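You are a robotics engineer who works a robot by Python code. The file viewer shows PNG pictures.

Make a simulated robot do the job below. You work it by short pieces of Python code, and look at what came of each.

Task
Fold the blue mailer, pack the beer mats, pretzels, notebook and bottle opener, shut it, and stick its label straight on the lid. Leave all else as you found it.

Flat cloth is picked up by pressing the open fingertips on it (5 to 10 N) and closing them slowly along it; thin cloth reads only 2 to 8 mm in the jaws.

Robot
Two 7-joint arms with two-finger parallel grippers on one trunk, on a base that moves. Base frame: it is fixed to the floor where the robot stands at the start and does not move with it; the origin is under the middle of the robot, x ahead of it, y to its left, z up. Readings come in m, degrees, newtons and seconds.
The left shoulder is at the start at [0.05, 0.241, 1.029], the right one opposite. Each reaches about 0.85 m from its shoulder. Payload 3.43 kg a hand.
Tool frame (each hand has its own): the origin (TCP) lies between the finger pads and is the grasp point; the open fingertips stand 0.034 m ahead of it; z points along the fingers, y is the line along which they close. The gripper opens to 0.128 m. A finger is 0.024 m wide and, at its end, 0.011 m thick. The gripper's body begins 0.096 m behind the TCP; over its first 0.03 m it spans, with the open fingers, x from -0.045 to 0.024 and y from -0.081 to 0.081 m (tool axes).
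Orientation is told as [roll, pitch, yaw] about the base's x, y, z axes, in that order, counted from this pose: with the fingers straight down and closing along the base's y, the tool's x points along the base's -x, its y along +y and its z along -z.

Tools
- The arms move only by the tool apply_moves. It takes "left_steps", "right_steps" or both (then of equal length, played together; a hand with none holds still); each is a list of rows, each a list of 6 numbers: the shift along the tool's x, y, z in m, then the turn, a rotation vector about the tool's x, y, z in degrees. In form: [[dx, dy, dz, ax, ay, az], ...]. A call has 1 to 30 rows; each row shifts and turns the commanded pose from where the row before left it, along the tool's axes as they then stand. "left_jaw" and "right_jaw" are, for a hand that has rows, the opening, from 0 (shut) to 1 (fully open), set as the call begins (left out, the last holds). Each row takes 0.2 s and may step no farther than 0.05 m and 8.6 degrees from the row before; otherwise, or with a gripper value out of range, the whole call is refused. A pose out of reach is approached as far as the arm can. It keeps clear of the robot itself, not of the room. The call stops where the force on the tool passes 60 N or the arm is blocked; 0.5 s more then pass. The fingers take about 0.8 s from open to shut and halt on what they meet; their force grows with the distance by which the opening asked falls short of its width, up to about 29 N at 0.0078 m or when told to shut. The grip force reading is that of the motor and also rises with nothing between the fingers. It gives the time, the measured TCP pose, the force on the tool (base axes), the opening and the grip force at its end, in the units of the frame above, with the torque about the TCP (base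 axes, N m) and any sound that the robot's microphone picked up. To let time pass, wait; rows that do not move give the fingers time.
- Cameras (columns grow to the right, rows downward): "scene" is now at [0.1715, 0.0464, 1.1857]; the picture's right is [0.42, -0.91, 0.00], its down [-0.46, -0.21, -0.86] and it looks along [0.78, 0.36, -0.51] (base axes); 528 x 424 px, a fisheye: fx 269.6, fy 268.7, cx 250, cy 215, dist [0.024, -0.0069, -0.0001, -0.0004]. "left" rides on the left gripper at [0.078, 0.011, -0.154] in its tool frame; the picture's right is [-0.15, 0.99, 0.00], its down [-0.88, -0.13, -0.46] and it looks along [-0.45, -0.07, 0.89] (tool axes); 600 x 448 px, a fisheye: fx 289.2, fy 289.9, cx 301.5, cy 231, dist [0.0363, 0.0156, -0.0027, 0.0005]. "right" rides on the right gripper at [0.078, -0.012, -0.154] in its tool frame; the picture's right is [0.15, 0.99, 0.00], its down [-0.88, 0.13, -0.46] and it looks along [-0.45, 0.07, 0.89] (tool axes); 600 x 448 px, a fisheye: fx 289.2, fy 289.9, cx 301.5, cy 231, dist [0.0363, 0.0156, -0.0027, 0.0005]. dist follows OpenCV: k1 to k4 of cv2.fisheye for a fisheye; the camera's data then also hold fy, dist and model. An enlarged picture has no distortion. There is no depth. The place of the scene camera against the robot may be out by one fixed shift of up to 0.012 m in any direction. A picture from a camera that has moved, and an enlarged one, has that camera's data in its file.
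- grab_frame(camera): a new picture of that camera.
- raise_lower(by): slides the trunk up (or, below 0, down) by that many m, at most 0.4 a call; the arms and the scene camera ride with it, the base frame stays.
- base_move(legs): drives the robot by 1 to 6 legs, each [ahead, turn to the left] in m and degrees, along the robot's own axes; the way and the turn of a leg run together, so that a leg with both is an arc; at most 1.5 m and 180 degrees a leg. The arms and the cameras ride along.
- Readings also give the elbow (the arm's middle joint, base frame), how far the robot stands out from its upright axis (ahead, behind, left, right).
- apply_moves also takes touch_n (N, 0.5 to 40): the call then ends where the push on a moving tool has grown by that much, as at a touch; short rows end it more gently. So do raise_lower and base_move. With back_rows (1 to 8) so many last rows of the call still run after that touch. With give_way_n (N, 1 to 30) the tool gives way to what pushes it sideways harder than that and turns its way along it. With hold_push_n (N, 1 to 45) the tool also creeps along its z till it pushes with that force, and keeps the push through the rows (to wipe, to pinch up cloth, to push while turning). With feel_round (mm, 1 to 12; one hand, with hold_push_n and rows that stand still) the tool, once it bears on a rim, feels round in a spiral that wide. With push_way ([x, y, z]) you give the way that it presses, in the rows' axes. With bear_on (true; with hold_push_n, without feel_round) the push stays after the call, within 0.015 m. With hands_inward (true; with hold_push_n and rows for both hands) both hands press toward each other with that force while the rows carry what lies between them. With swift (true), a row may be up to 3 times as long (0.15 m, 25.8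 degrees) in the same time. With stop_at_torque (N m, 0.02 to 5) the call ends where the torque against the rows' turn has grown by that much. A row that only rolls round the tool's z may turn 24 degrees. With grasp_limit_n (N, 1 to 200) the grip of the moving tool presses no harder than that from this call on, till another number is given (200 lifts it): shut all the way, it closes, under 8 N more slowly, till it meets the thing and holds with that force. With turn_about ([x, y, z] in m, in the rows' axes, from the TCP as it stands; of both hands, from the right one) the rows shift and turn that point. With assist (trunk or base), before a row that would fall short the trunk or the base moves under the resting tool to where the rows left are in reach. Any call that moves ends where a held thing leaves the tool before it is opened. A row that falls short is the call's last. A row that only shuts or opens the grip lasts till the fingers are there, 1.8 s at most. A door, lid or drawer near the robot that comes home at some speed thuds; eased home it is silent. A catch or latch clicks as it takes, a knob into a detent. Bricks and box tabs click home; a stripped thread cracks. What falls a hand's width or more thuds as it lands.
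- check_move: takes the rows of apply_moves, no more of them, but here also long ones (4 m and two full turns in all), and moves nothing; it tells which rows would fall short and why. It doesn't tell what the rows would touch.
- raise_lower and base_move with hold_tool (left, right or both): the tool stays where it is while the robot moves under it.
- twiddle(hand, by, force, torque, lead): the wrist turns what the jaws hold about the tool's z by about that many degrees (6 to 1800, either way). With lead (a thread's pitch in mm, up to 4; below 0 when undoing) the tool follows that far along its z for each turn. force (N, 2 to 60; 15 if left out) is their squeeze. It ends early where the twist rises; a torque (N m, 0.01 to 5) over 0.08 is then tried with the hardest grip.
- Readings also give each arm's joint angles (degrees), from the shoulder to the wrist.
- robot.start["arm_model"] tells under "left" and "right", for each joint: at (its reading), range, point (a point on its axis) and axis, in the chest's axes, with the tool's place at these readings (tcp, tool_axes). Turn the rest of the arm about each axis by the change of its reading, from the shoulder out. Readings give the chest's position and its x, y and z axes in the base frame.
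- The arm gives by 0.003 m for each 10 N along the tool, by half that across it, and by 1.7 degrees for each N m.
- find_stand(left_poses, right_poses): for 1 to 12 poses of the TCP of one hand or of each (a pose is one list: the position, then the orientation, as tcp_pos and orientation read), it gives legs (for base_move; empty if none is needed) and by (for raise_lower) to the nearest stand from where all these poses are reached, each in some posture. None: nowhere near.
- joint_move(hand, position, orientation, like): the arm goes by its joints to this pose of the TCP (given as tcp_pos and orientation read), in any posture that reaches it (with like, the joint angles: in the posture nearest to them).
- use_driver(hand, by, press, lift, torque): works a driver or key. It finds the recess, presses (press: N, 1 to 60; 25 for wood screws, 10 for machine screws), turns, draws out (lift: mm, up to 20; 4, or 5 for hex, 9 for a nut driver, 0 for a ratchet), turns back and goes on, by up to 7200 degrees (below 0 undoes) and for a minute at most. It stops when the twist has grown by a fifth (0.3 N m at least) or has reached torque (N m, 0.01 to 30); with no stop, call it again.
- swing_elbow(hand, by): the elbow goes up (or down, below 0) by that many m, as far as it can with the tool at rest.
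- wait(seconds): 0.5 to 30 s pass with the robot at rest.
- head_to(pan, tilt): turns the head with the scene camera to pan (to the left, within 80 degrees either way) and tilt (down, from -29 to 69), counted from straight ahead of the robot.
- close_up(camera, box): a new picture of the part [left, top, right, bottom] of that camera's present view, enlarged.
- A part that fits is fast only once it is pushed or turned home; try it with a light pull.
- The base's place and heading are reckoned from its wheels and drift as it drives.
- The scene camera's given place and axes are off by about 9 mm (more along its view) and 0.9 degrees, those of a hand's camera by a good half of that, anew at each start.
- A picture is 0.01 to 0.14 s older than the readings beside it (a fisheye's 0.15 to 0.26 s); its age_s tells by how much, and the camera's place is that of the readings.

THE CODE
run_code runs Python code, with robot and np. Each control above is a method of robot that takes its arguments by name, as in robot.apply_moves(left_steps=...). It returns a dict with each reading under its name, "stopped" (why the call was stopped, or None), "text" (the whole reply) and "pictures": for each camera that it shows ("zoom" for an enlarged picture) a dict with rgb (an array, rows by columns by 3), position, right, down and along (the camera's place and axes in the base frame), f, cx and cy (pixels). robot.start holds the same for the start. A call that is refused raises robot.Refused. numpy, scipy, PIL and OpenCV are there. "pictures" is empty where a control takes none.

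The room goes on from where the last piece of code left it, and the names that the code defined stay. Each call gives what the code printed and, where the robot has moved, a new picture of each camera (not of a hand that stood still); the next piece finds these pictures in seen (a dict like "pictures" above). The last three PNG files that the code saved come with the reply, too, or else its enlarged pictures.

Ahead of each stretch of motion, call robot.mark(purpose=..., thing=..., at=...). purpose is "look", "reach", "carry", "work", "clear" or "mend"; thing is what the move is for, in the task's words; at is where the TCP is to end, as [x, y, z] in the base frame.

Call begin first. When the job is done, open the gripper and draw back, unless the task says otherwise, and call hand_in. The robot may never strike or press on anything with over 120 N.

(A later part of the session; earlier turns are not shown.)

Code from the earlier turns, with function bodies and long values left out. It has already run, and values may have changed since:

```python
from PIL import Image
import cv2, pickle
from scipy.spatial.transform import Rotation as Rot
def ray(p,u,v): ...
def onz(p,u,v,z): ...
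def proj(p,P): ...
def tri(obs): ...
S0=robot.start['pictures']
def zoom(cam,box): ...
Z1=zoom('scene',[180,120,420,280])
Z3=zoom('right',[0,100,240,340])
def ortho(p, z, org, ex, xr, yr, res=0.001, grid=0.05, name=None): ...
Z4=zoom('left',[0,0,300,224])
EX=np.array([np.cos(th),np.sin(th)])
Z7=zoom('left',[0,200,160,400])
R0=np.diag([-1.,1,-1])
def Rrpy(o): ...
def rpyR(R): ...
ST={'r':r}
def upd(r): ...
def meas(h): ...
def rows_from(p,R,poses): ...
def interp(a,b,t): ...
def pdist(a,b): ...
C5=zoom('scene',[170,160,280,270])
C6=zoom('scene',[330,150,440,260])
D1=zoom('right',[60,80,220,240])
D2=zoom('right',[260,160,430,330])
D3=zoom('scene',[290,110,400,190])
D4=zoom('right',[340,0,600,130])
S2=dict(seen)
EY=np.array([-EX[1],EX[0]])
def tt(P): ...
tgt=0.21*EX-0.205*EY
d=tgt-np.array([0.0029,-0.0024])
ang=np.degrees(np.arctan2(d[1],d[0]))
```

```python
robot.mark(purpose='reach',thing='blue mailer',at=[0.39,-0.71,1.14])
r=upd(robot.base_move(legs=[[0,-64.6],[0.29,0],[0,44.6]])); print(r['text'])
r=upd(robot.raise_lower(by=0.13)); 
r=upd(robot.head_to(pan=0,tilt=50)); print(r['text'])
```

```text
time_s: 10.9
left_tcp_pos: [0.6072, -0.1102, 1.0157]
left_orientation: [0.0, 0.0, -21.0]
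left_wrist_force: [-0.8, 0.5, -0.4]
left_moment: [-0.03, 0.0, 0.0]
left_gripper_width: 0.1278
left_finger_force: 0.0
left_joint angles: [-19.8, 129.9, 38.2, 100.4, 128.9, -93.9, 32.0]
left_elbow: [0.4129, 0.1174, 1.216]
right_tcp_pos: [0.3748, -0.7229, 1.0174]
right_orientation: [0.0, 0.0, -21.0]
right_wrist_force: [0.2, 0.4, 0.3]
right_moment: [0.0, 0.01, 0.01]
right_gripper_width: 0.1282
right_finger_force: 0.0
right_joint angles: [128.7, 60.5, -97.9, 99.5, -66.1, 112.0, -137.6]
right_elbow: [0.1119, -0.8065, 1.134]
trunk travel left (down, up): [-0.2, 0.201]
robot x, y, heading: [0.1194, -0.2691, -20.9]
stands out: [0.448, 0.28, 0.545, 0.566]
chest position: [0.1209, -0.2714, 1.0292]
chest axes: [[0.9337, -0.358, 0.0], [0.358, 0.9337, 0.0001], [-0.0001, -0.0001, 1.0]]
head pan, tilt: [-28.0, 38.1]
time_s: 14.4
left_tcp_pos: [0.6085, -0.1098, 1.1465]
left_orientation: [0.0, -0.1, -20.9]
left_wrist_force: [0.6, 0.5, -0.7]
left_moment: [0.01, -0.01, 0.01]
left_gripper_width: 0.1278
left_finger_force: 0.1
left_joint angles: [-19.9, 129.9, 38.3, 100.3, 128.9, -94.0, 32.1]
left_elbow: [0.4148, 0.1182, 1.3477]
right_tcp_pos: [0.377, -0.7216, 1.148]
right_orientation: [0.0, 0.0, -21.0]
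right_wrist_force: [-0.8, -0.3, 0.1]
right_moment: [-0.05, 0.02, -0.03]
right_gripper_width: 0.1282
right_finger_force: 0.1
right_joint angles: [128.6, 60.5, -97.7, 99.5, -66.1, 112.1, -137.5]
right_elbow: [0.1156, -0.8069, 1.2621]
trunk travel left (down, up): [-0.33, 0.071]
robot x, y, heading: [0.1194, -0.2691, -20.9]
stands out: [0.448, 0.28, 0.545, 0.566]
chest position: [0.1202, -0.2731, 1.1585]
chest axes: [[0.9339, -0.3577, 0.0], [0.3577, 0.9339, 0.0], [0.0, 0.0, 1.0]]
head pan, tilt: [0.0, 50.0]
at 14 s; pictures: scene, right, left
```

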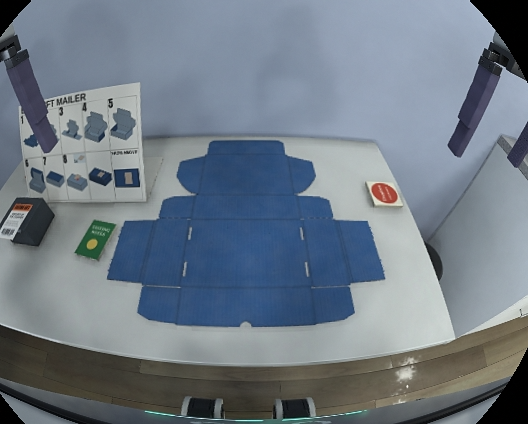

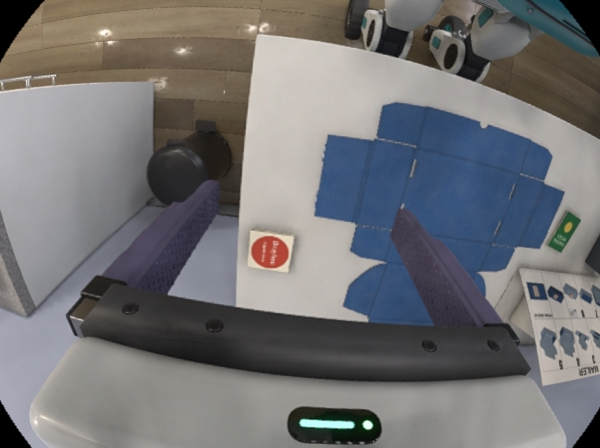

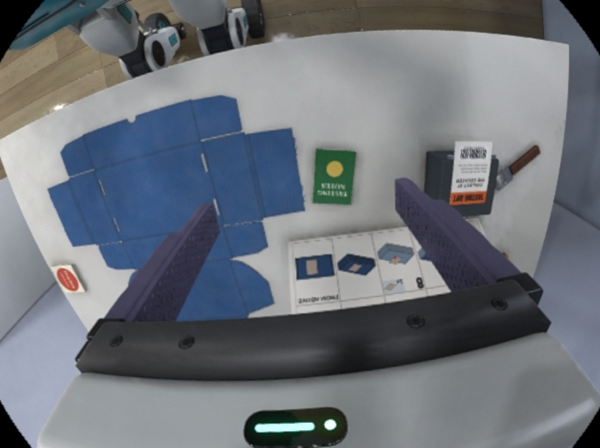

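```python
S3=dict(seen); r3=ST['r']
V=[]  # views: dict(cam,pic,stand)
def addv(cam,pic,stand,name): V.append(dict(cam=cam,pic=pic,stand=stand,name=name)); return pic
addv('scene',Z1,0,'Z1');addv('right',Z3,0,'Z3');addv('left',Z7,0,'Z7');addv('scene',C5,0,'C5');addv('scene',C6,0,'C6');addv('right',D1,0,'D1');addv('right',D2,0,'D2')
E1=addv('scene',zoom('scene',[100,190,250,340]),1,'E1')
E2=addv('scene',zoom('scene',[245,190,395,340]),1,'E2')
E3=addv('scene',zoom('scene',[165,100,325,260]),1,'E3')
E4=addv('right',zoom('right',[300,90,450,240]),1,'E4')
E5=addv('right',zoom('right',[430,100,580,280]),1,'E5')
E6=addv('right',zoom('right',[300,190,440,330]),1,'E6')
E7=addv('left',zoom('left',[40,110,180,280]),1,'E7')
E8=addv('left',zoom('left',[170,85,320,235]),1,'E8')
E9=addv('left',zoom('left',[180,190,320,330]),1,'E9')
Image.fromarray(np.hstack([E1['rgb'],E2['rgb'],E3['rgb']])).save('a.png')
Image.fromarray(np.hstack([E4['rgb'],E5['rgb'],E6['rgb']])).save('b.png')
Image.fromarray(np.hstack([E7['rgb'],E8['rgb'],E9['rgb']])).save('c.png')
```

```text
at 14 s; pictures: a.png, b.png, c.png
```

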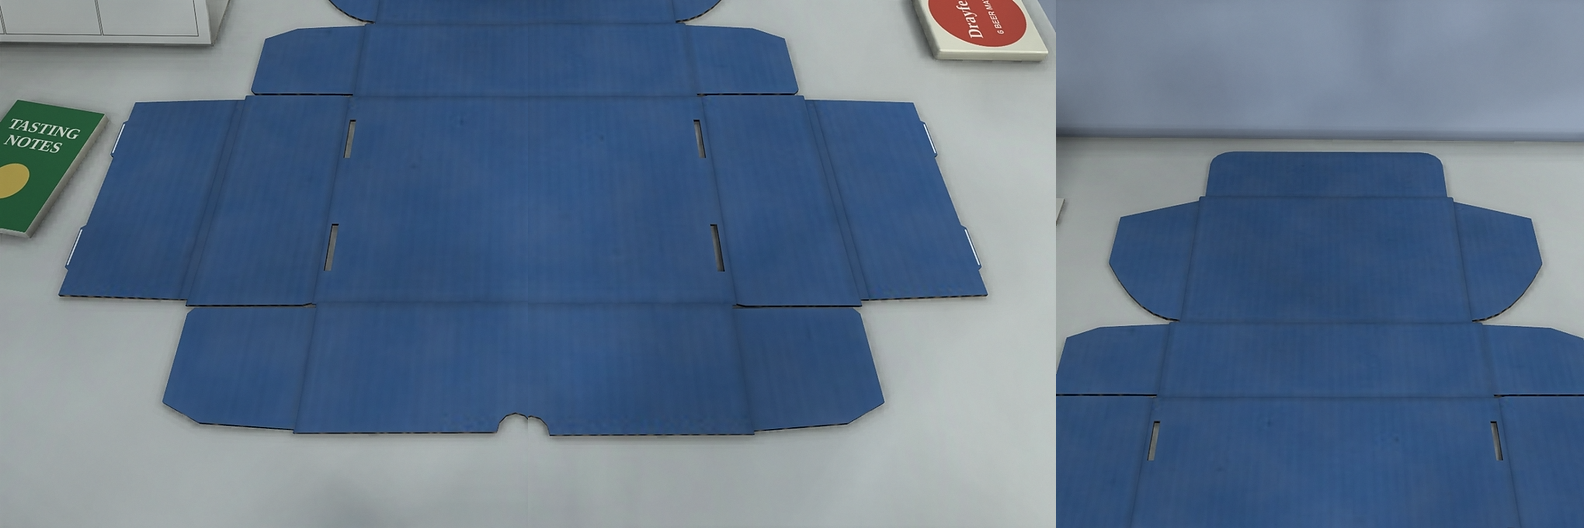

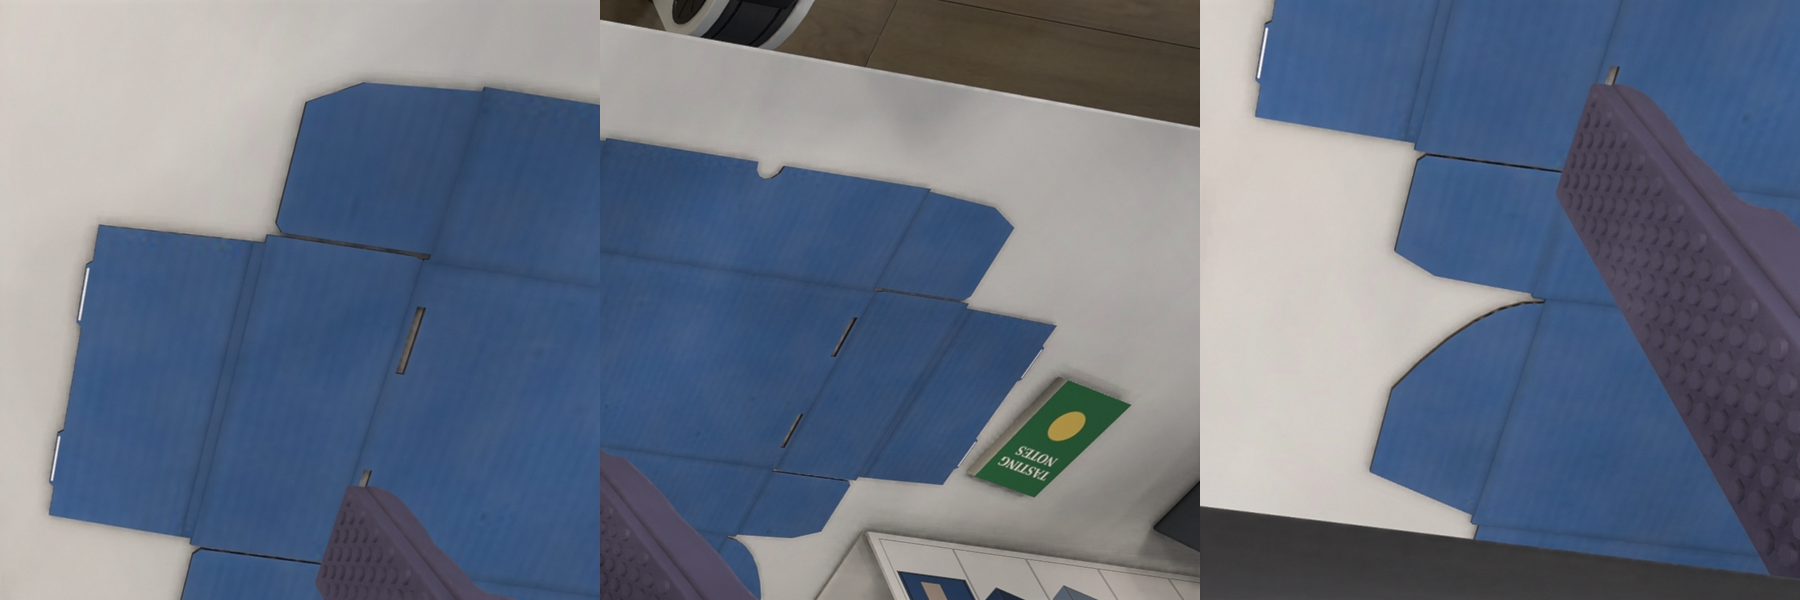

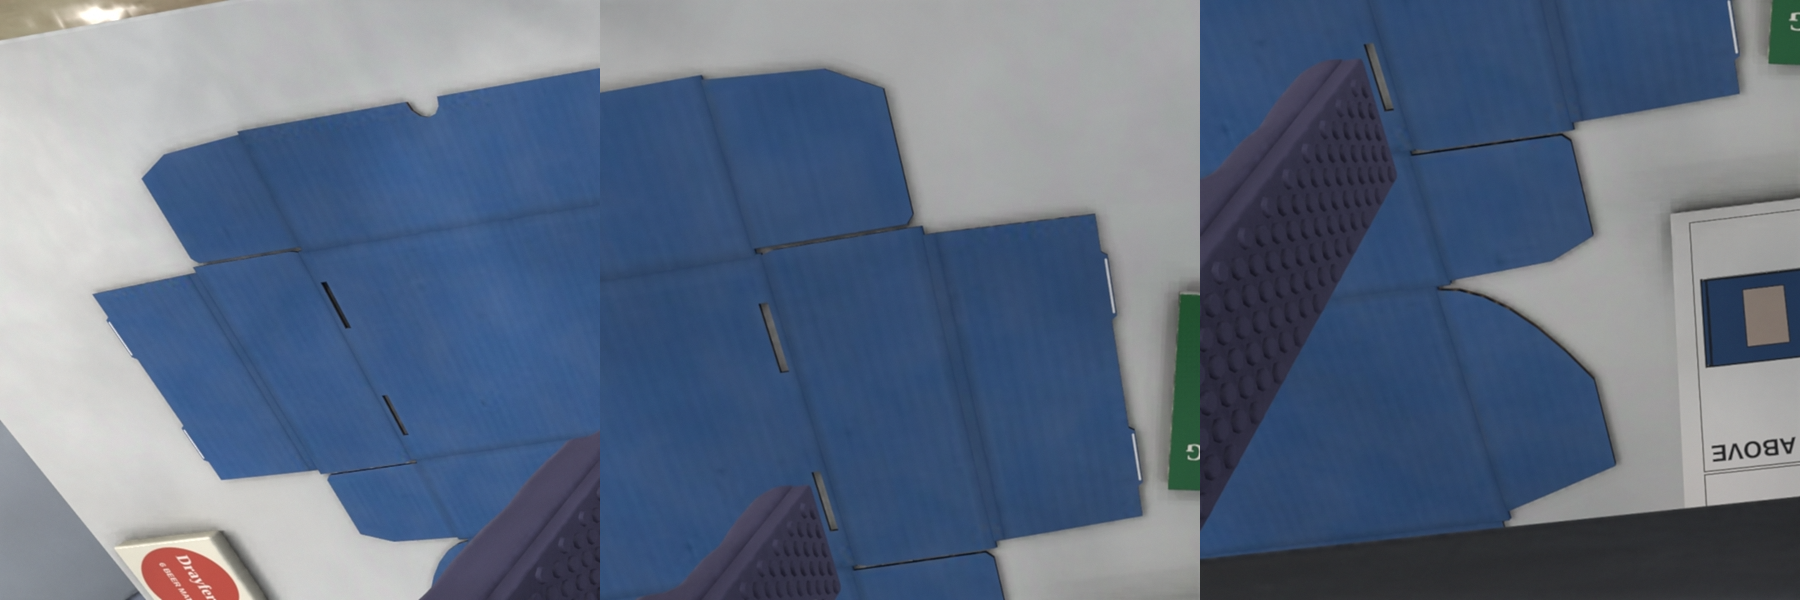

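```python
from scipy.optimize import least_squares
from scipy import ndimage as ndi
man={
'E1':dict(iFL=(59,295),iBL=(136,102),wFL=(293,431),eFL=(163,401),eBL=(265,38),sFL=(331,247.5),sBL=(350,139)),
'E2':dict(iFR=(459,294),iBR=(386,103),wFR=(226,433),eFR=(357,402),eBR=(257,39),sFR=(189,247.5),sBR=(172,139)),
'E3':dict(dL1=(53,262),dL2=(64,216),dR1=(486,263),dR2=(476,219),sBL=(97.5,441),sBR=(441,441)),
'E4':dict(iFR=(99,225),iBR=(49,514),eFR=(306,101),wFR=(484,87),sFR=(411,341)),
'E5':dict(iFL=(456,325),iBL=(343,484),eFL=(414,228),eBL=(222,532),wFL=(331,189),sFL=(244,337),sBL=(192,431)),
'E6':dict(iBR=(55,116),eBR=(195,250),dR1=(192,389),dR2=(170,470)),
'E7':dict(iFR=(93,294),iBR=(221,479),eFR=(142,179),wFR=(238,131),eBR=(361,534),sFR=(336,305),sBR=(395,415)),
'E8':dict(iFL=(495,214),iBL=(542,515),eFL=(284,89),wFL=(103,76),sFL=(174,338),sBL=(225,501)),
'E9':dict(iBL=(539,93),eBL=(393,235),dL1=(395,379),dL2=(416,463),sBL=(179,77)),
'Z1':dict(sFL=(164,309),sBL=(153,265),sFR=(368,293),sBR=(336,253),eFL=(97,380),eFR=(485,344),dL2=(90,183)),
'Z3':dict(sFR=(58,258),sBR=(73,343),dR1=(24,457),dR2=(34,492),iFL=(561,425)),
'C5':dict(iFL=(72,364),iBL=(90,165),eFL=(278,459),eBL=(244,93),sFL=(441,285),sBL=(411,180),wFL=(480,471)),
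'C6':dict(iFR=(403,307),iBR=(261,182),eFR=(351,390),eBR=(114,146),sFR=(129,295),sBR=(69,220)),
'D1':dict(iFR=(149,208),iBR=(125,463),eFR=(350,168),wFR=(517,219),sFR=(460,418)),
'D2':dict(iFL=(510,412),wFL=(331,125),sFL=(187,326),sBL=(101,456)),
}
def blueness(rgb):
    f=rgb.astype(np.float32); return f[...,2]-0.5*(f[...,0]+f[...,1])*1.0
def refine(pic,name,uv):
    B=blueness(pic['rgb']); u,v=uv; 
    if name[0]=='s':
        Rr=45; y0,x0=max(0,int(v)-Rr),max(0,int(u)-Rr); sub=B[y0:int(v)+Rr,x0:int(u)+Rr]; hi=np.median(sub)
        m=sub<hi*0.55; lab,n=ndi.label(m); 
        yy,xx=np.nonzero(m); k=np.argmin((xx+x0-u)**2+(yy+y0-v)**2); mm=lab==lab[yy[k],xx[k]]
        yy,xx=np.nonzero(mm); return np.array([xx.mean()+x0,yy.mean()+y0])
    if name[0]=='w': return np.array(uv,float)
    Rr=22; s=6
    sub=cv2.getRectSubPix(B,(2*Rr+1,2*Rr+1),(float(u),float(v))); big=cv2.resize(sub,None,fx=s,fy=s,interpolation=cv2.INTER_CUBIC)
    hi=np.percentile(big,90); lo=np.percentile(big,20); m=(big>(hi+lo)/2).astype(np.uint8)
    cs,_=cv2.findContours(m,cv2.RETR_LIST,cv2.CHAIN_APPROX_NONE)
    best=None
    for c in cs:
        c=(c[:,0,:]+0.5)/s-0.5-Rr; d=np.hypot(*c.T)
        if len(c)>100 and (best is None or d.min()<best[0]): best=(d.min(),c,np.argmin(d))
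    _,c,k=best; Ls=[]
    for sg in (1,-1):
        pts=c[(k+sg*np.arange(15,80))%len(c)]; pts=pts[np.abs(pts).max(1)<Rr-1]
        mu=pts.mean(0); n=np.linalg.svd(pts-mu)[2][1]; Ls.append((n,n@mu))
    q=np.linalg.solve(np.array([l[0] for l in Ls]),np.array([l[1] for l in Ls]))
    return np.array(uv)+q if np.hypot(*q)<3.5 else np.array(uv,float)
OBS=[]
for v in V:
    for n,uv in man.get(v['name'],{}).items():
        q=refine(v['pic'],n,uv)
        if np.hypot(*(q-uv))>4: print('far',v['name'],n,q,uv); q=np.array(uv,float)
        OBS.append((v,n,q))
names=sorted({o[1] for o in OBS}); print(len(OBS),names)
CAMS=['scene','left','right']
def corr(pic,c):
    A=np.stack([pic['right'],pic['down'],pic['along']],1); U,_,Wt=np.linalg.svd(A); A=U@Wt
    A2=A@Rot.from_rotvec(c[:3]).as_matrix(); q=dict(pic)
    q['position']=np.array(pic['position'])+A@c[3:]; q['right'],q['down'],q['along']=A2.T; return q
def unpack(x):
    C={c:x[6*i:6*i+6] for i,c in enumerate(CAMS)}; od=x[18:21]; P=dict(zip(names,x[21:].reshape(-1,3))); return C,od,P
def tostand(P,od,s):
    if s==1: return P
    return Rot.from_rotvec([0,0,od[2]]).apply(P)+[od[0],od[1],0]
def res(x):
    C,od,P=unpack(x); out=[]
    for v,n,q in OBS: out+=list((proj(corr(v['pic'],C[v['cam']]),tostand(P[n],od,v['stand']))-q)/0.7)
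    for c,(a,b) in zip(CAMS,[(0.6,0.007),(0.35,0.0035),(0.35,0.0035)]): out+=list(C[c][:3]/np.radians(a))+list(C[c][3:]/b)
    out+=list(od/[0.02,0.02,0.03])
    zs=[P[n][2] for n in names if n[0]=='s']; out+=list((np.array(zs)-np.mean(zs))/0.0002)
    return np.array(out)
x0=np.concatenate([np.zeros(21)]+[onz([o for o in OBS if o[1]==n][0][0]['pic'],*[o for o in OBS if o[1]==n][0][2],0.775) for n in names])
sol=least_squares(res,x0,loss='soft_l1',x_scale=0.01)
C,od,P=unpack(sol.x); rr=res(sol.x)[:2*len(OBS)]*0.7
print('rms',rr.std()); 
for c in CAMS: print(c,np.degrees(C[c][:3]),C[c][3:])
print(od)
cov=np.linalg.inv(sol.jac.T@sol.jac); sd=np.sqrt(np.diag(cov))
for i,n in enumerate(names): print(n,tt(P[n]),sd[21+3*i:24+3*i])
for o,e in zip(OBS,rr.reshape(-1,2)):
    if np.hypot(*e)>1.5: print(o[0]['name'],o[1],e)
```

```text
88 ['dL1', 'dL2', 'dR1', 'dR2', 'eBL', 'eBR', 'eFL', 'eFR', 'iBL', 'iBR', 'iFL', 'iFR', 'sBL', 'sBR', 'sFL', 'sFR', 'wFL', 'wFR']
rms 0.3255007327579875
scene [ 0.0667 -0.1575 -0.9831] [-0.006   0.0132  0.0022]
left [-0.1805  0.5332 -0.8499] [ 0.0006 -0.0013 -0.002 ]
right [-0.3184 -0.1431 -0.9143] [-0.0006 -0.0003 -0.0005]
[0.0006 0.0018 0.0069]
dL1 [ 0.9129 -0.0117  0.7826] [0.0018 0.0017 0.0031]
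dL2 [ 0.9762 -0.0115  0.7826] [0.002  0.0017 0.0031]
dR1 [ 0.9149 -0.4004  0.7821] [0.0016 0.0015 0.0029]
dR2 [ 0.9778 -0.4001  0.7823] [0.0018 0.0015 0.003 ]
eBL [0.8203 0.0063 0.7823] [0.0015 0.0015 0.0028]
eBR [ 0.8223 -0.4193  0.7821] [0.0014 0.0014 0.0029]
eFL [0.5208 0.005  0.7818] [0.0012 0.0013 0.0026]
eFR [ 0.5229 -0.4208  0.7812] [0.001  0.0012 0.0027]
iBL [0.7509 0.0938 0.7823] [0.0014 0.0015 0.0027]
iBR [ 0.7538 -0.5075  0.7822] [0.0013 0.0014 0.0028]
iFL [0.5893 0.093  0.7822] [0.0012 0.0014 0.0026]
iFR [ 0.5924 -0.5084  0.7817] [0.0011 0.0013 0.0027]
sBL [ 0.7168 -0.0798  0.7819] [0.0013 0.0014 0.0027]
sBR [ 0.7177 -0.3343  0.7819] [0.0012 0.0013 0.0027]
sFL [ 0.6245 -0.0802  0.7818] [0.0012 0.0013 0.0026]
sFR [ 0.6259 -0.3345  0.7818] [0.0011 0.0012 0.0026]
wFL [ 0.5039 -0.0765  0.7807] [0.0011 0.0013 0.0026]
wFR [ 0.505  -0.3391  0.7801] [0.001  0.0012 0.0027]
at 14 s; pictures: none, as the robot has not moved
```

```python
F1=zoom('right',[170,160,250,240]);F2=zoom('right',[365,185,445,265]);F3=zoom('left',[170,185,250,265]);F4=zoom('left',[365,160,445,240])
F5=zoom('scene',[10,100,80,170]);F6=zoom('scene',[430,105,500,175])
def draw(pic,pts,cam,col=(255,0,0)):
    im=pic['rgb'].copy(); q=corr(pic,C[cam])
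    for Pp in pts:
        u,v=proj(q,Pp); 
        if abs(u)<3000 and abs(v)<3000: cv2.drawMarker(im,(int(round(u)),int(round(v))),col,cv2.MARKER_CROSS,9,1)
    return im
def tips(h):
    p,R=meas(h); w=ST['r'][h+'_gripper_width']/2
    return [p+R@np.array([sx*0.012,sy*w,0.034]) for sx in(1,-1) for sy in (1,-1)]
Image.fromarray(np.hstack([draw(F1,tips('right'),'right'),draw(F2,tips('right'),'right')])).save('a.png')
Image.fromarray(np.hstack([draw(F3,tips('left'),'left'),draw(F4,tips('left'),'left')])).save('b.png')
Image.fromarray(np.hstack([draw(F5,tips('left'),'scene'),draw(F6,tips('right'),'scene')])).save('c.png')
```

```text
at 14 s; pictures: a.png, b.png, c.png
```

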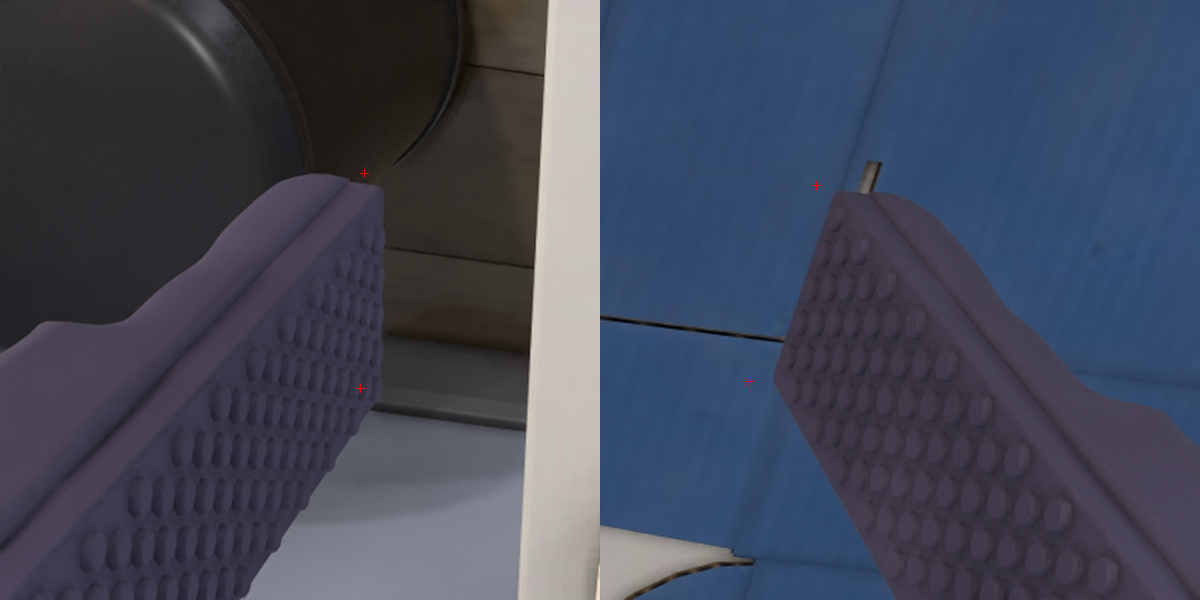

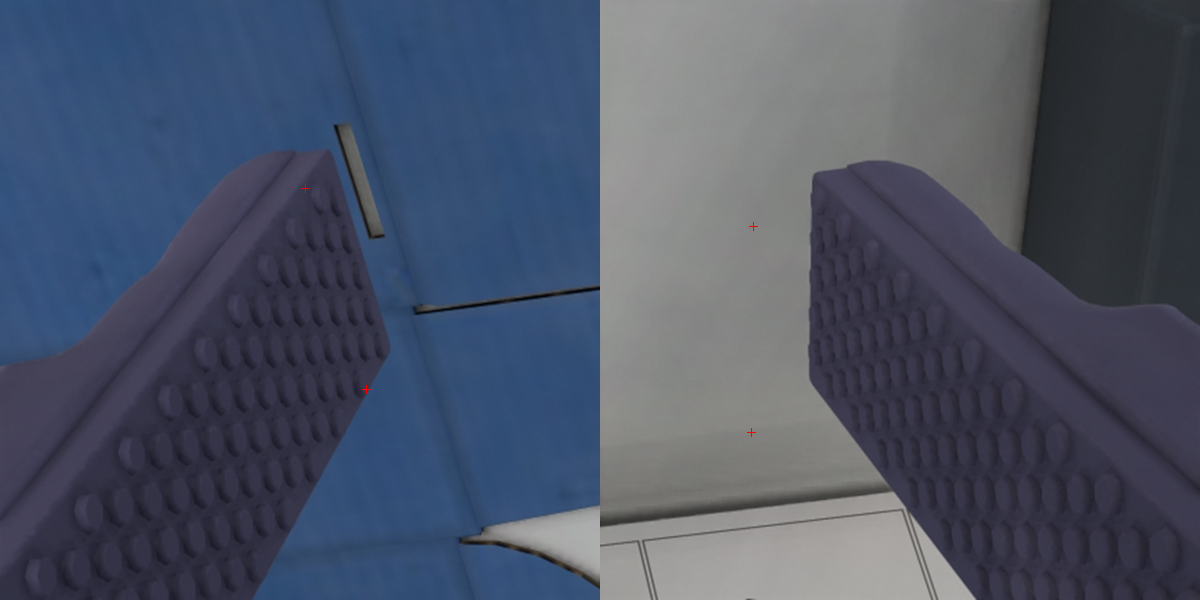

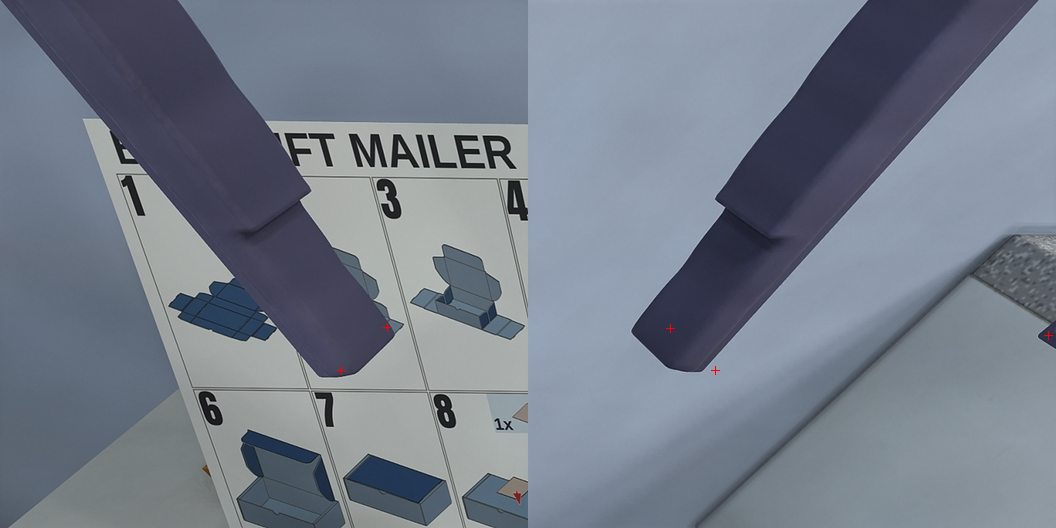

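```python
pR3,pL3=meas('right'),meas('left'); pR2=(np.array([0.4001,-0.3299,1.0181]),Rrpy([0.1,0,-0.1]))
TOBS=[('right',F1,pR3,0.1282,1,-1,(383,186),2.5),('right',F1,pR3,0.1282,-1,-1,(379,403),3),('right',F2,pR3,0.1282,1,1,(237,191),2.5),('right',F2,pR3,0.1282,-1,1,(174,380),2.5),
('left',F3,pL3,0.1278,1,-1,(331,150),2.5),('left',F3,pL3,0.1278,-1,-1,(390,354),2.5),('left',F4,pL3,0.1278,1,1,(214,172),2.5),('left',F4,pL3,0.1278,-1,1,(209,378),3),
('scene',F5,pL3,0.1278,1,-1,(318,377),3),('scene',F6,pR3,0.1282,1,1,(175,372),3),('scene',D3,pR2,0.1282,-1,-1,(329,312),2),('scene',D3,pR2,0.1282,1,-1,(377,336),2)]
EXTRA=[]
def res2(y):
    x=y[:-3]; a,g,dz=y[-3:]; out=list(res(x)); C,od,P=unpack(x)
    for cam,pic,(p,R),w,sx,sy,uv,s in TOBS:
        out+=list((proj(corr(pic,C[cam]),p+R@np.array([sx*(0.012+a),sy*(w/2+g),0.034+dz]))-uv)/s)
    out+=[a/0.001,g/0.0007,dz/0.0007]
    for f in EXTRA: out+=list(f(C,P))
    return np.array(out)
sol=least_squares(res2,np.concatenate([sol.x,[0,0,0]]),loss='soft_l1',x_scale=0.01)
def report():
    global C,od,P
    C,od,P=unpack(sol.x[:-3]); rr=res2(sol.x); print('rms',(rr[:2*len(OBS)]*0.7).std(),sol.x[-3:]); print(np.round(rr[len(res(sol.x[:-3])):],1))
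    for c in CAMS: print(c,np.degrees(C[c][:3]),C[c][3:])
    cov=np.linalg.inv(sol.jac.T@sol.jac); sd=np.sqrt(np.diag(cov))
    for i,n in enumerate(names): print(n,tt(P[n]),sd[21+3*i:24+3*i])
report()
```

```text
rms 0.5245924779253754 [-0.0002  0.0005  0.0001]
[-0.2  0.6 -0.  -1.7  0.6 -0.3 -0.1  0.9 -0.  -0.3  1.  -0.8 -0.7  0.4 -0.   1.9  0.8  0.4 -0.2  0.   1.2 -0.6  1.9 -0.4 -0.2  0.8  0.2]
scene [-0.013   0.2736 -0.6927] [-0.0053  0.0107  0.0041]
left [-0.1274  0.1642 -0.4649] [-0.0025  0.0033  0.0022]
right [-0.219  -0.4292 -0.5055] [-0.0019 -0.0008 -0.0014]
dL1 [ 0.914  -0.0195  0.7842] [0.0011 0.0008 0.0016]
dL2 [ 0.9768 -0.0199  0.7842] [0.0012 0.0009 0.0017]
dR1 [ 0.9132 -0.4066  0.784 ] [0.0008 0.0005 0.0011]
dR2 [ 0.9759 -0.4068  0.7841] [0.0009 0.0006 0.0012]
eBL [ 0.8222 -0.0009  0.7839] [0.0007 0.0006 0.0012]
eBR [ 0.8209 -0.4245  0.7839] [0.0007 0.0005 0.0011]
eFL [0.5244 0.0005 0.7838] [0.0006 0.0004 0.0009]
eFR [ 0.5228 -0.4233  0.7835] [0.0005 0.0003 0.0009]
iBL [0.7538 0.0867 0.784 ] [0.0006 0.0005 0.0011]
iBR [ 0.752  -0.5118  0.7842] [0.0006 0.0004 0.001 ]
iFL [0.5932 0.0875 0.7839] [0.0006 0.0004 0.001 ]
iFR [ 0.5913 -0.5112  0.7839] [0.0006 0.0004 0.001 ]
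sBL [ 0.7185 -0.0855  0.7839] [0.0005 0.0004 0.0009]
sBR [ 0.7173 -0.3389  0.7839] [0.0005 0.0005 0.0009]
sFL [ 0.6268 -0.0851  0.7838] [0.0005 0.0004 0.0009]
sFR [ 0.6261 -0.3384  0.7839] [0.0005 0.0004 0.0009]
wFL [ 0.5069 -0.0804  0.7828] [0.0005 0.0004 0.0009]
wFR [ 0.5057 -0.3418  0.7823] [0.0005 0.0003 0.0009]
at 14 s; pictures: none, as the robot has not moved
```

```python
def cp(pic,cam): return corr(pic,C[cam])
cen=np.mean([P[n] for n in ['sFL','sFR','sBL','sBR']],0)
dv=(P['iFL']+P['iBL']-P['iFR']-P['iBR']); WY=np.degrees(np.arctan2(dv[1],dv[0]))-90; print(cen,WY)
RW=Rot.from_euler('z',WY,degrees=True).as_matrix(); OW=np.array([cen[0],cen[1],0.0]); ZB=0.7839
def w2b(p): return OW+RW@np.asarray(p,float)
def b2w(p): return RW.T@(np.asarray(p,float)-OW)
def oW(pic,cam,z,xr,yr,res=0.0005,grid=0.02,name=None): return ortho(cp(pic,cam),z,OW,RW[:2,0],xr,yr,res,grid,name)
a=oW(E1,'scene',ZB,[-0.18,0.2],[0,0.32],0.0004,0.02,'a.png')
a=oW(E3,'scene',ZB,[0.06,0.44],[-0.22,0.22],0.0005,0.02,'b.png')
a=oW(E8,'left',ZB,[-0.18,0.1],[0.08,0.32],0.0003,0.01,'c.png')
for n in names: print(n,b2w(P[n]))
print('robot',b2w([0.1202,-0.2731,1.1585]))
```

```text
[ 0.5591 -0.4291  0.7839] -20.18027852503043
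dL1 [0.2412 0.1932 0.7842]
dL2 [0.304  0.1931 0.7842]
dR1 [ 0.2416 -0.1938  0.784 ]
dR2 [ 0.3043 -0.1939  0.7841]
eBL [0.1493 0.2115 0.7839]
eBR [ 0.1494 -0.2121  0.7839]
eFL [-0.1484  0.212   0.7838]
eFR [-0.1487 -0.2118  0.7835]
iBL [0.0807 0.299  0.784 ]
iBR [ 0.0807 -0.2996  0.7842]
iFL [-0.0799  0.2992  0.7839]
iFR [-0.0799 -0.2995  0.7839]
sBL [0.0459 0.1266 0.7839]
sBR [ 0.0456 -0.1268  0.7839]
sFL [-0.0458  0.1267  0.7838]
sFR [-0.0457 -0.1265  0.7839]
wFL [-0.1657  0.131   0.7828]
wFR [-0.1661 -0.1303  0.7823]
robot [-0.4658 -0.005   1.1585]
at 14 s; pictures: a.png, b.png, c.png
```

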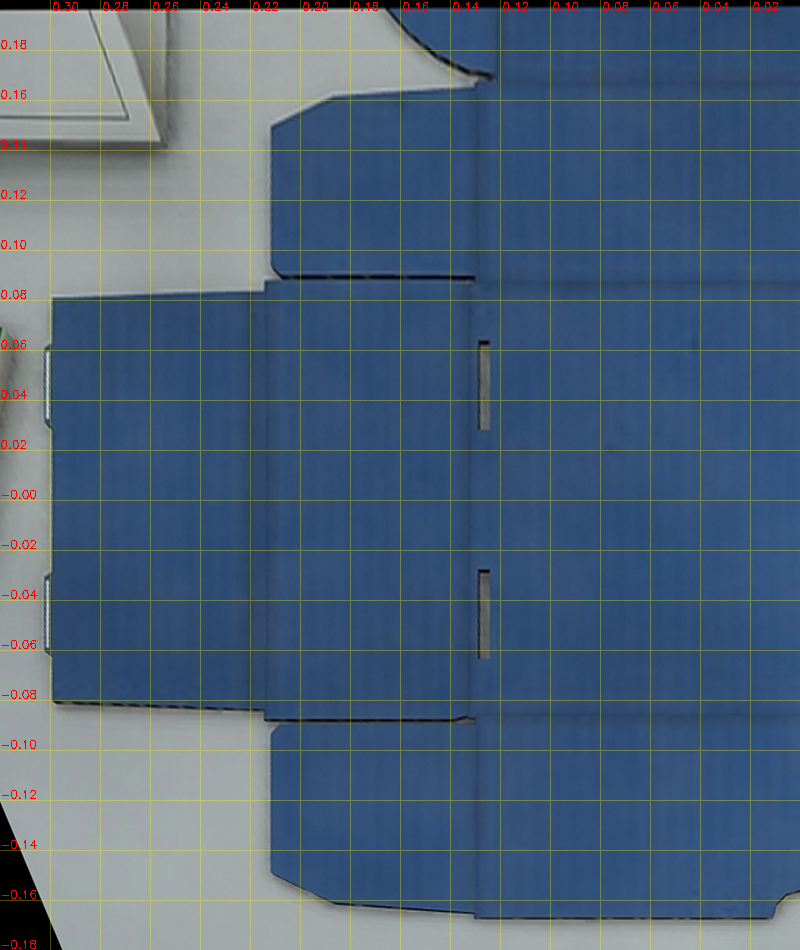

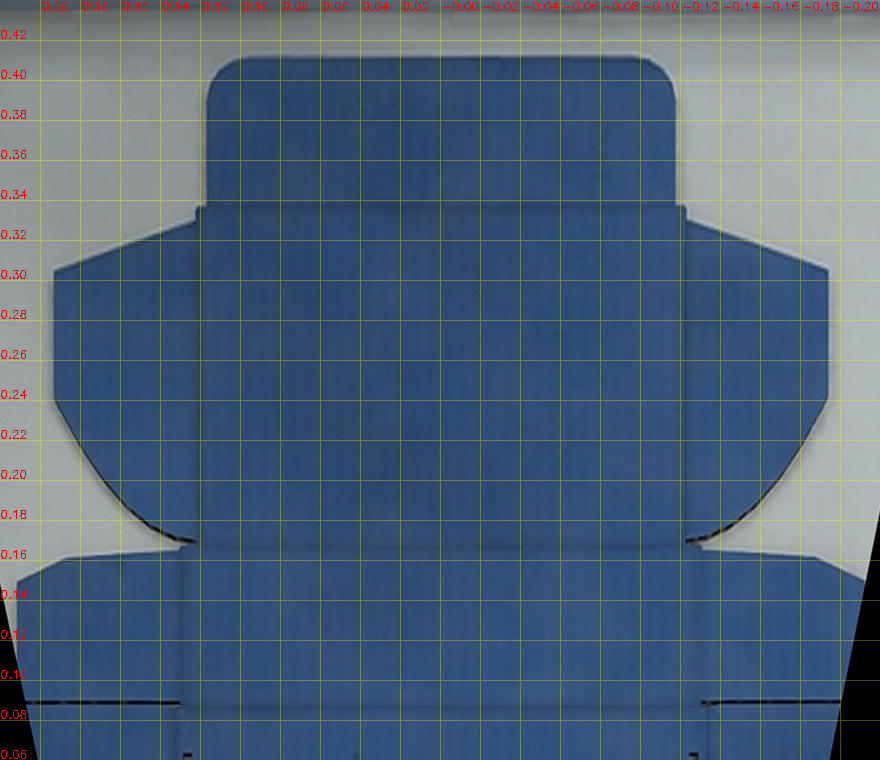

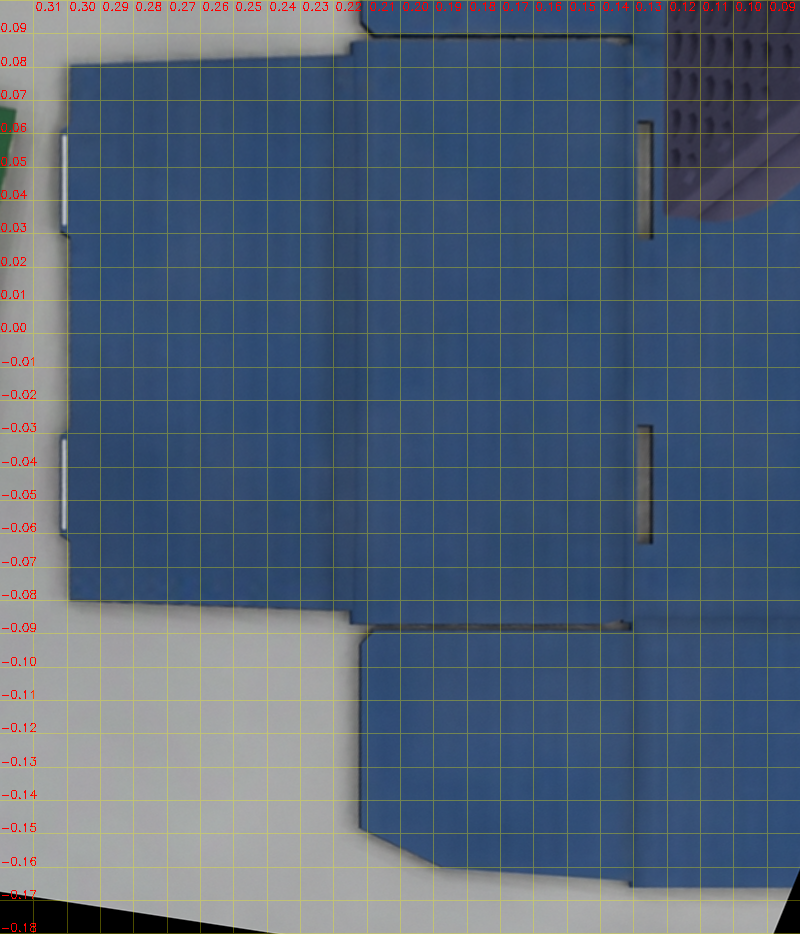

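```python
def Rw(yaw=0,tx=0,ty=0):
    return RW@Rot.from_euler('x',tx,degrees=True).as_matrix()@Rot.from_euler('y',ty,degrees=True).as_matrix()@Rot.from_euler('z',yaw,degrees=True).as_matrix()@R0
ZT=0.781
def PW(pt,R,off=(0,0,0.034)):
    # pose such that tool point off is at work-frame pt (z counted from the table)
    return (w2b([pt[0],pt[1],pt[2]+ZT])-R@np.array(off,float),R)
def tipw(h,off=(0,0,0.034)):
    p,R=meas(h); q=b2w(p+R@np.array(off,float)); q[2]-=ZT; return q
def dense(start,wps,n=40):
    out=[start]; a=start
    for b in wps:
        out+=[interp(a,b,t) for t in np.linspace(0,1,n+1)[1:]]; a=b
    return out
def smooth(D,k):
    if k<=0: return D
    Pp=np.array([d[0] for d in D]); out=[]
    for i in range(len(D)):
        m=min(k,i,len(D)-1-i); out.append((Pp[i-m:i+m+1].mean(0),D[i][1]))
    return out
def plan(W,v=0.04,w=7.5,rnd=0,ease=True,start=None):
    start=start or {}
    D={h:smooth(dense(start.get(h) or meas(h),wp),rnd) for h,wp in W.items()}
    N=len(next(iter(D.values()))); cost=np.zeros(N)
    for i in range(1,N):
        cost[i]=max(max(d/v,a/w) for d,a in (pdist(D[h][i-1],D[h][i]) for h in D))+1e-9
    s=np.cumsum(cost); T=s[-1]
    if ease and T>1.2:
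        n=int(np.ceil(T+1)); st=np.ones(n); st[0]=st[-1]=0.5
    else:
        n=max(1,int(np.ceil(T))); st=np.ones(n)
    ts=np.cumsum(st)/st.sum()*T; out={}
    for h in D:
        L=[]
        for t in ts:
            i=min(max(np.searchsorted(s,t),1),N-1); L.append(interp(D[h][i-1],D[h][i],min(1,(t-s[i-1])/(s[i]-s[i-1]))))
        out[h]=L
    return out
def brief(r):
    s='t=%.1f stopped=%s'%(r['time_s'],r['stopped'])
    for h in('left','right'):
        f=RW.T@np.array(r[h+'_wrist_force']); p,R=meas(h)
        s+='\n %s tip %s z-axis %s F %s w %.4f grip %.1f q %s'%(h,tipw(h),np.round(RW.T@R[:,2],2),np.round(f,1),r[h+'_gripper_width'],r[h+'_finger_force'],r[h+'_joint angles'])
    known=('time_s','left_','right_','trunk travel','robot x','stands out','chest','head pan')
    for l in r['text'].split('\n'):
        if not l.startswith(known): s+='\n  | '+l
    print(s)
CMD={}
def run(PL,hold=0,show=True,start=None,**kw):
    start=start or {}
    rows={h:rows_from(*(start.get(h) or meas(h)),PL[h])+[[0.]*6]*hold for h in PL}; n=len(next(iter(rows.values())))
    k=int(np.ceil(n/30)); m=int(np.ceil(n/k))
    for i in range(0,n,m):
        r=upd(robot.apply_moves(**{h+'_steps':rows[h][i:i+m] for h in rows},**kw))
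        if r['stopped']: break
    for h in PL: CMD[h]=PL[h][-1]
    if show: brief(r)
    return r
def chk(PL):
    n=len(next(iter(PL.values()))); idx=np.unique(np.linspace(0,n-1,min(n,30)).round().astype(int))
    print(n,'rows:',robot.check_move(**{h+'_steps':rows_from(*meas(h),[PL[h][i] for i in idx]) for h in PL})['text'])
def mark(purpose,thing,pose): robot.mark(purpose=purpose,thing=thing,at=[float(x) for x in pose[0]])
brief(ST['r'])
RH=Rw(-90,-25,0); RF=Rw(-90,0,-3)
hL=PW([0.035,0.05,0.015],RH,(0.012,0,0.034))
hR=PW([-0.172,-0.06,0.012],RF,(0,-0.064,0.034))
mL=PW([0.02,0.12,0.15],Rw(-70,-20,0)); mR=PW([-0.10,-0.10,0.15],Rw(-70,0,-3))
PL=plan({'left':[mL,hL],'right':[mR,hR]},rnd=20); chk(PL)
```

```text
t=14.4 stopped=None
 left tip [-0.0638  0.3167  0.3315] z-axis [ 0. -0. -1.] F [ 0.4  0.7 -0.7] w 0.1278 grip 0.1 q [-19.9, 129.9, 38.3, 100.3, 128.9, -94.0, 32.1]
 right tip [-0.0701 -0.3374  0.333 ] z-axis [ 0.  0. -1.] F [-0.6 -0.6  0.1] w 0.1282 grip 0.1 q [128.6, 60.5, -97.7, 99.5, -66.1, 112.1, -137.5]
15 rows: left hand would fall short: row 13, 14, 15 (row 13: joint 1, 2 at its end (1 is at the shoulder); short by 0.03 m and 4.0 degrees; another posture of the arm reaches the last pose; with assist the robot looks for a place from which the rows are in reach)
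at 14 s; pictures: scene
```

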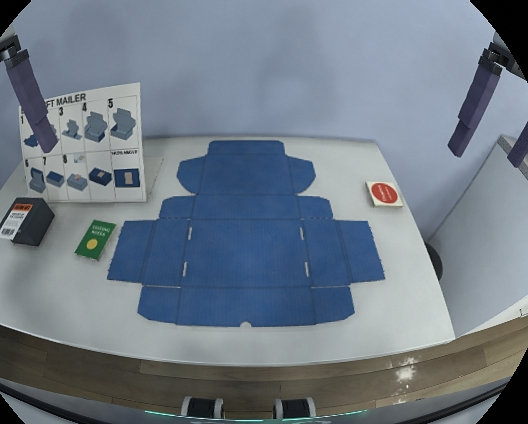

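```python
AM=robot.start['arm_model']
def chest():
    r=ST['r']; return np.array(r['chest position']),np.array(r['chest axes']).T
def rodr(a,t):
    K=np.array([[0,-a[2],a[1]],[a[2],0,-a[0]],[-a[1],a[0],0]]); return np.eye(3)+np.sin(t)*K+(1-np.cos(t))*K@K
for h in AM:
    AM[h]['ax']=np.array([np.array(a)/np.linalg.norm(a) for a in AM[h]['axis']]); AM[h]['pt']=np.array(AM[h]['point'])
def fk(h,q,ch=None):
    m=AM[h]; t,R=ch or chest(); pts=[];axs=[]
    for i in range(7):
        pts.append(R@m['pt'][i]+t); axs.append(R@m['ax'][i])
        Ri=rodr(m['ax'][i],np.radians(q[i]-m['at'][i])); t=t+R@(m['pt'][i]-Ri@m['pt'][i]); R=R@Ri
    return R@np.array(m['tcp'])+t,R@np.array(m['tool_axes']).T,np.array(pts),np.array(axs)
print(ST['r']['chest axes'])
for h in AM:
    p,R,pts,_=fk(h,ST['r'][h+'_joint angles']); print(p,meas(h)[0],pts[3],ST['r'][h+'_elbow'])
```

```text
[[0.9339, -0.3577, 0.0], [0.3577, 0.9339, 0.0], [0.0, 0.0, 1.0]]
[ 0.6075 -0.1105  1.1463] [ 0.6085 -0.1098  1.1465] [0.4154 0.1182 1.3491] [0.4148, 0.1182, 1.3477]
[ 0.3757 -0.7234  1.1468] [ 0.377  -0.7216  1.148 ] [ 0.1132 -0.8071  1.2624] [0.1156, -0.8069, 1.2621]
at 14 s; pictures: none, as the robot has not moved
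```

```python
def ik(h,pose,q0,it=80,ch=None,center=0.0):
    lo,hi=np.array(AM[h]['range']).T; q=np.clip(np.array(q0,float),lo,hi); ch=ch or chest()
    for k in range(it):
        p,R,pts,axs=fk(h,q,ch); e=np.concatenate([pose[0]-p,0.3*Rot.from_matrix(pose[1]@R.T).as_rotvec()])
        J=np.vstack([np.cross(axs,p-pts).T,0.3*axs.T])
        free=np.ones(7,bool)
        for _ in range(3):
            Jf=J*free; Ji=Jf.T@np.linalg.inv(Jf@Jf.T+1e-4*np.eye(6)); dq=np.degrees(Ji@e)
            if center and k<it-8:
                u=(q-(lo+hi)/2)/((hi-lo)/2); dq+=(np.eye(7)*free-Ji@Jf)@(-center*u**5)
            bad=((q<=lo)&(dq<0))|((q>=hi)&(dq>0))
            if not bad.any(): break
            free&=~bad
        m=np.abs(dq).max(); 
        if m>15: dq*=15/m
        q=np.clip(q+dq,lo,hi)
        if not center and np.linalg.norm(e)<2e-4: break
    return q,np.linalg.norm(e)
def margin(h,q):
    lo,hi=np.array(AM[h]['range']).T; return np.minimum(q-lo,hi-q).min()
def elb(h,q):
    e=b2w(fk(h,q)[2][3]); e[2]-=ZT; return e
def sols(h,pose,n=40,seed=0,ch=None,pr=True):
    rng=np.random.default_rng(seed); lo,hi=np.array(AM[h]['range']).T; out=[]
    for i in range(n):
        q,e=ik(h,pose,rng.uniform(lo,hi),center=12,ch=ch)
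        if e<1.5e-3 and not any(np.abs(q-o).max()<25 for o in out): out.append(q)
    out.sort(key=lambda q:-margin(h,q))
    if pr:
        for q in out: print(h,np.round(q),'margin %.0f'%margin(h,q),'elbow',np.round(elb(h,q),2))
    return out
s=sols('left',hL); print(); s=sols('right',hR); print()
s=sols('right',PW([-0.172,-0.06,0.012],Rw(90,0,-3),(0,0.064,0.034))); print()
s=sols('right',PW([0,-0.13,0.01],Rw(0,0,0))); print()
s=sols('left',PW([0,0.13,0.01],Rw(0,0,0)))
```

```text
left [ 64.  32. -72.  87.  83. -72. -40.] margin 43 elbow [-0.16  0.38  0.26]
left [ 81.  33. -98.  87. -81.  57. 140.] margin 32 elbow [-0.14  0.38  0.33]
left [ 63.  32. -72.  87. -97.  73. 140.] margin 32 elbow [-0.16  0.38  0.26]

right [  86.   23. -104.  115. -103.   78.    3.] margin 29 elbow [-0.13 -0.35  0.35]
right [  52.   21.  -69.  115.   56. -107.  171.] margin 1 elbow [-0.18 -0.34  0.2 ]

right [  82.   24. -100.  115.   75.  -82.    2.] margin 29 elbow [-0.13 -0.36  0.33]
right [  55.   22.  -72.  115. -122.  106.  172.] margin 0 elbow [-0.18 -0.35  0.21]

right [  83.   30.  -99.   94.  -97.   79. -115.] margin 36 elbow [-0.14 -0.39  0.34]
right [ 82.  30. -97.  94.  82. -80.  64.] margin 35 elbow [-0.15 -0.39  0.34]

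left [  83.   34.  -98.   96.  -97.   79. -115.] margin 36 elbow [-0.14  0.39  0.34]
left [ 81.  34. -96.  96.  82. -80.  64.] margin 35 elbow [-0.14  0.39  0.34]
at 14 s; pictures: none, as the robot has not moved
```

```python
mL=PW([0.03,0.09,0.10],RH,(0.012,0,0.034))
s=sols('left',mL); q1=s[0]; q0=np.array(ST['r']['left_joint angles'])
for t in np.linspace(0,1,11):
    p,R,pts,_=fk('left',q0+(q1-q0)*t); a=b2w(p+R[:,2]*0.034)-[0,0,ZT]; print(np.round(a,2),np.round(RW.T@R[:,2],2),np.round(b2w(pts[3])-[0,0,ZT],2))
```

```text
left [ 75.  40. -74.  94.  94. -77. -39.] margin 38 elbow [-0.17  0.42  0.32]
left [ 92.  41. -98.  94. -73.  64. 139.] margin 33 elbow [-0.16  0.42  0.38]
left [-66. 147.  49.  94. -47.  46. 127.] margin 0 elbow [-0.16  0.39  0.48]
left [-66. 147.  50.  94. 132. -47. -53.] margin 0 elbow [-0.16  0.39  0.47]
[-0.06  0.32  0.33] [-0. -0. -1.] [-0.32  0.46  0.57]
[-0.06  0.37  0.32] [ 0.07 -0.08 -0.99] [-0.36  0.5   0.54]
[-0.07  0.41  0.3 ] [ 0.12 -0.17 -0.98] [-0.39  0.52  0.5 ]
[-0.06  0.43  0.26] [ 0.16 -0.27 -0.95] [-0.4   0.54  0.45]
[-0.05  0.42  0.21] [ 0.17 -0.36 -0.92] [-0.4   0.54  0.4 ]
[-0.04  0.39  0.17] [ 0.16 -0.45 -0.88] [-0.38  0.54  0.36]
[-0.02  0.34  0.14] [ 0.13 -0.52 -0.85] [-0.34  0.53  0.32]
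[0.   0.28 0.12] [ 0.09 -0.56 -0.83] [-0.3   0.51  0.3 ]
[0.02 0.2  0.11] [ 0.03 -0.55 -0.83] [-0.26  0.49  0.29]
[0.03 0.14 0.11] [ 0.   -0.51 -0.86] [-0.21  0.46  0.3 ]
[0.03 0.08 0.11] [-0.   -0.42 -0.91] [-0.17  0.42  0.32]
at 14 s; pictures: none, as the robot has not moved
```

```python
def jm(h,pose,like):
    r=upd(robot.joint_move(hand=h,position=[float(x) for x in pose[0]],orientation=[float(x) for x in rpyR(pose[1])],like=[float(x) for x in like])); brief(r); return r
mark('reach','blue mailer',hL)
r=jm('left',mL,q1)
mL2=PW([0.033,0.06,0.04],RH,(0.012,0,0.034))
PL=plan({'left':[mL2,hL],'right':[mR,hR]},rnd=20); chk(PL)
mark('reach','blue mailer',hR)
r=run(PL,left_jaw=0.45)
```

```text
t=18.9 stopped=None
 left tip [0.0295 0.0787 0.1053] z-axis [-0.   -0.42 -0.91] F [-0.8 -0.4 -0.4] w 0.1278 grip 0.1 q [75.7, 40.1, -75.0, 93.9, 94.8, -76.5, -38.3]
 right tip [-0.0702 -0.3373  0.3333] z-axis [ 0.  0. -1.] F [ 0.1 -0.1  0.2] w 0.1282 grip 0.1 q [128.7, 60.3, -97.7, 99.3, -66.0, 112.3, -137.6]
15 rows: every row is in reach
t=23.0 stopped=None
 left tip [0.0349 0.0398 0.0209] z-axis [ 0.   -0.42 -0.91] F [-0.1 -0.1 -0.7] w 0.0578 grip 0.0 q [68.0, 32.9, -79.0, 87.5, 87.0, -67.9, -39.3]
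 right tip [-0.1089 -0.0605  0.0112] z-axis [ 0.05 -0.   -1.  ] F [ 0.2 -0.2  0.3] w 0.1282 grip 0.0 q [100.8, 16.8, -120.3, 114.4, -94.8, 61.5, 6.1]
  | left joints allow a turn about the tool's z of: [130.0, -210.0]
  | right joints allow a turn about the tool's z of: [170.0, -170.0]
at 23 s; pictures: scene, right, left
```

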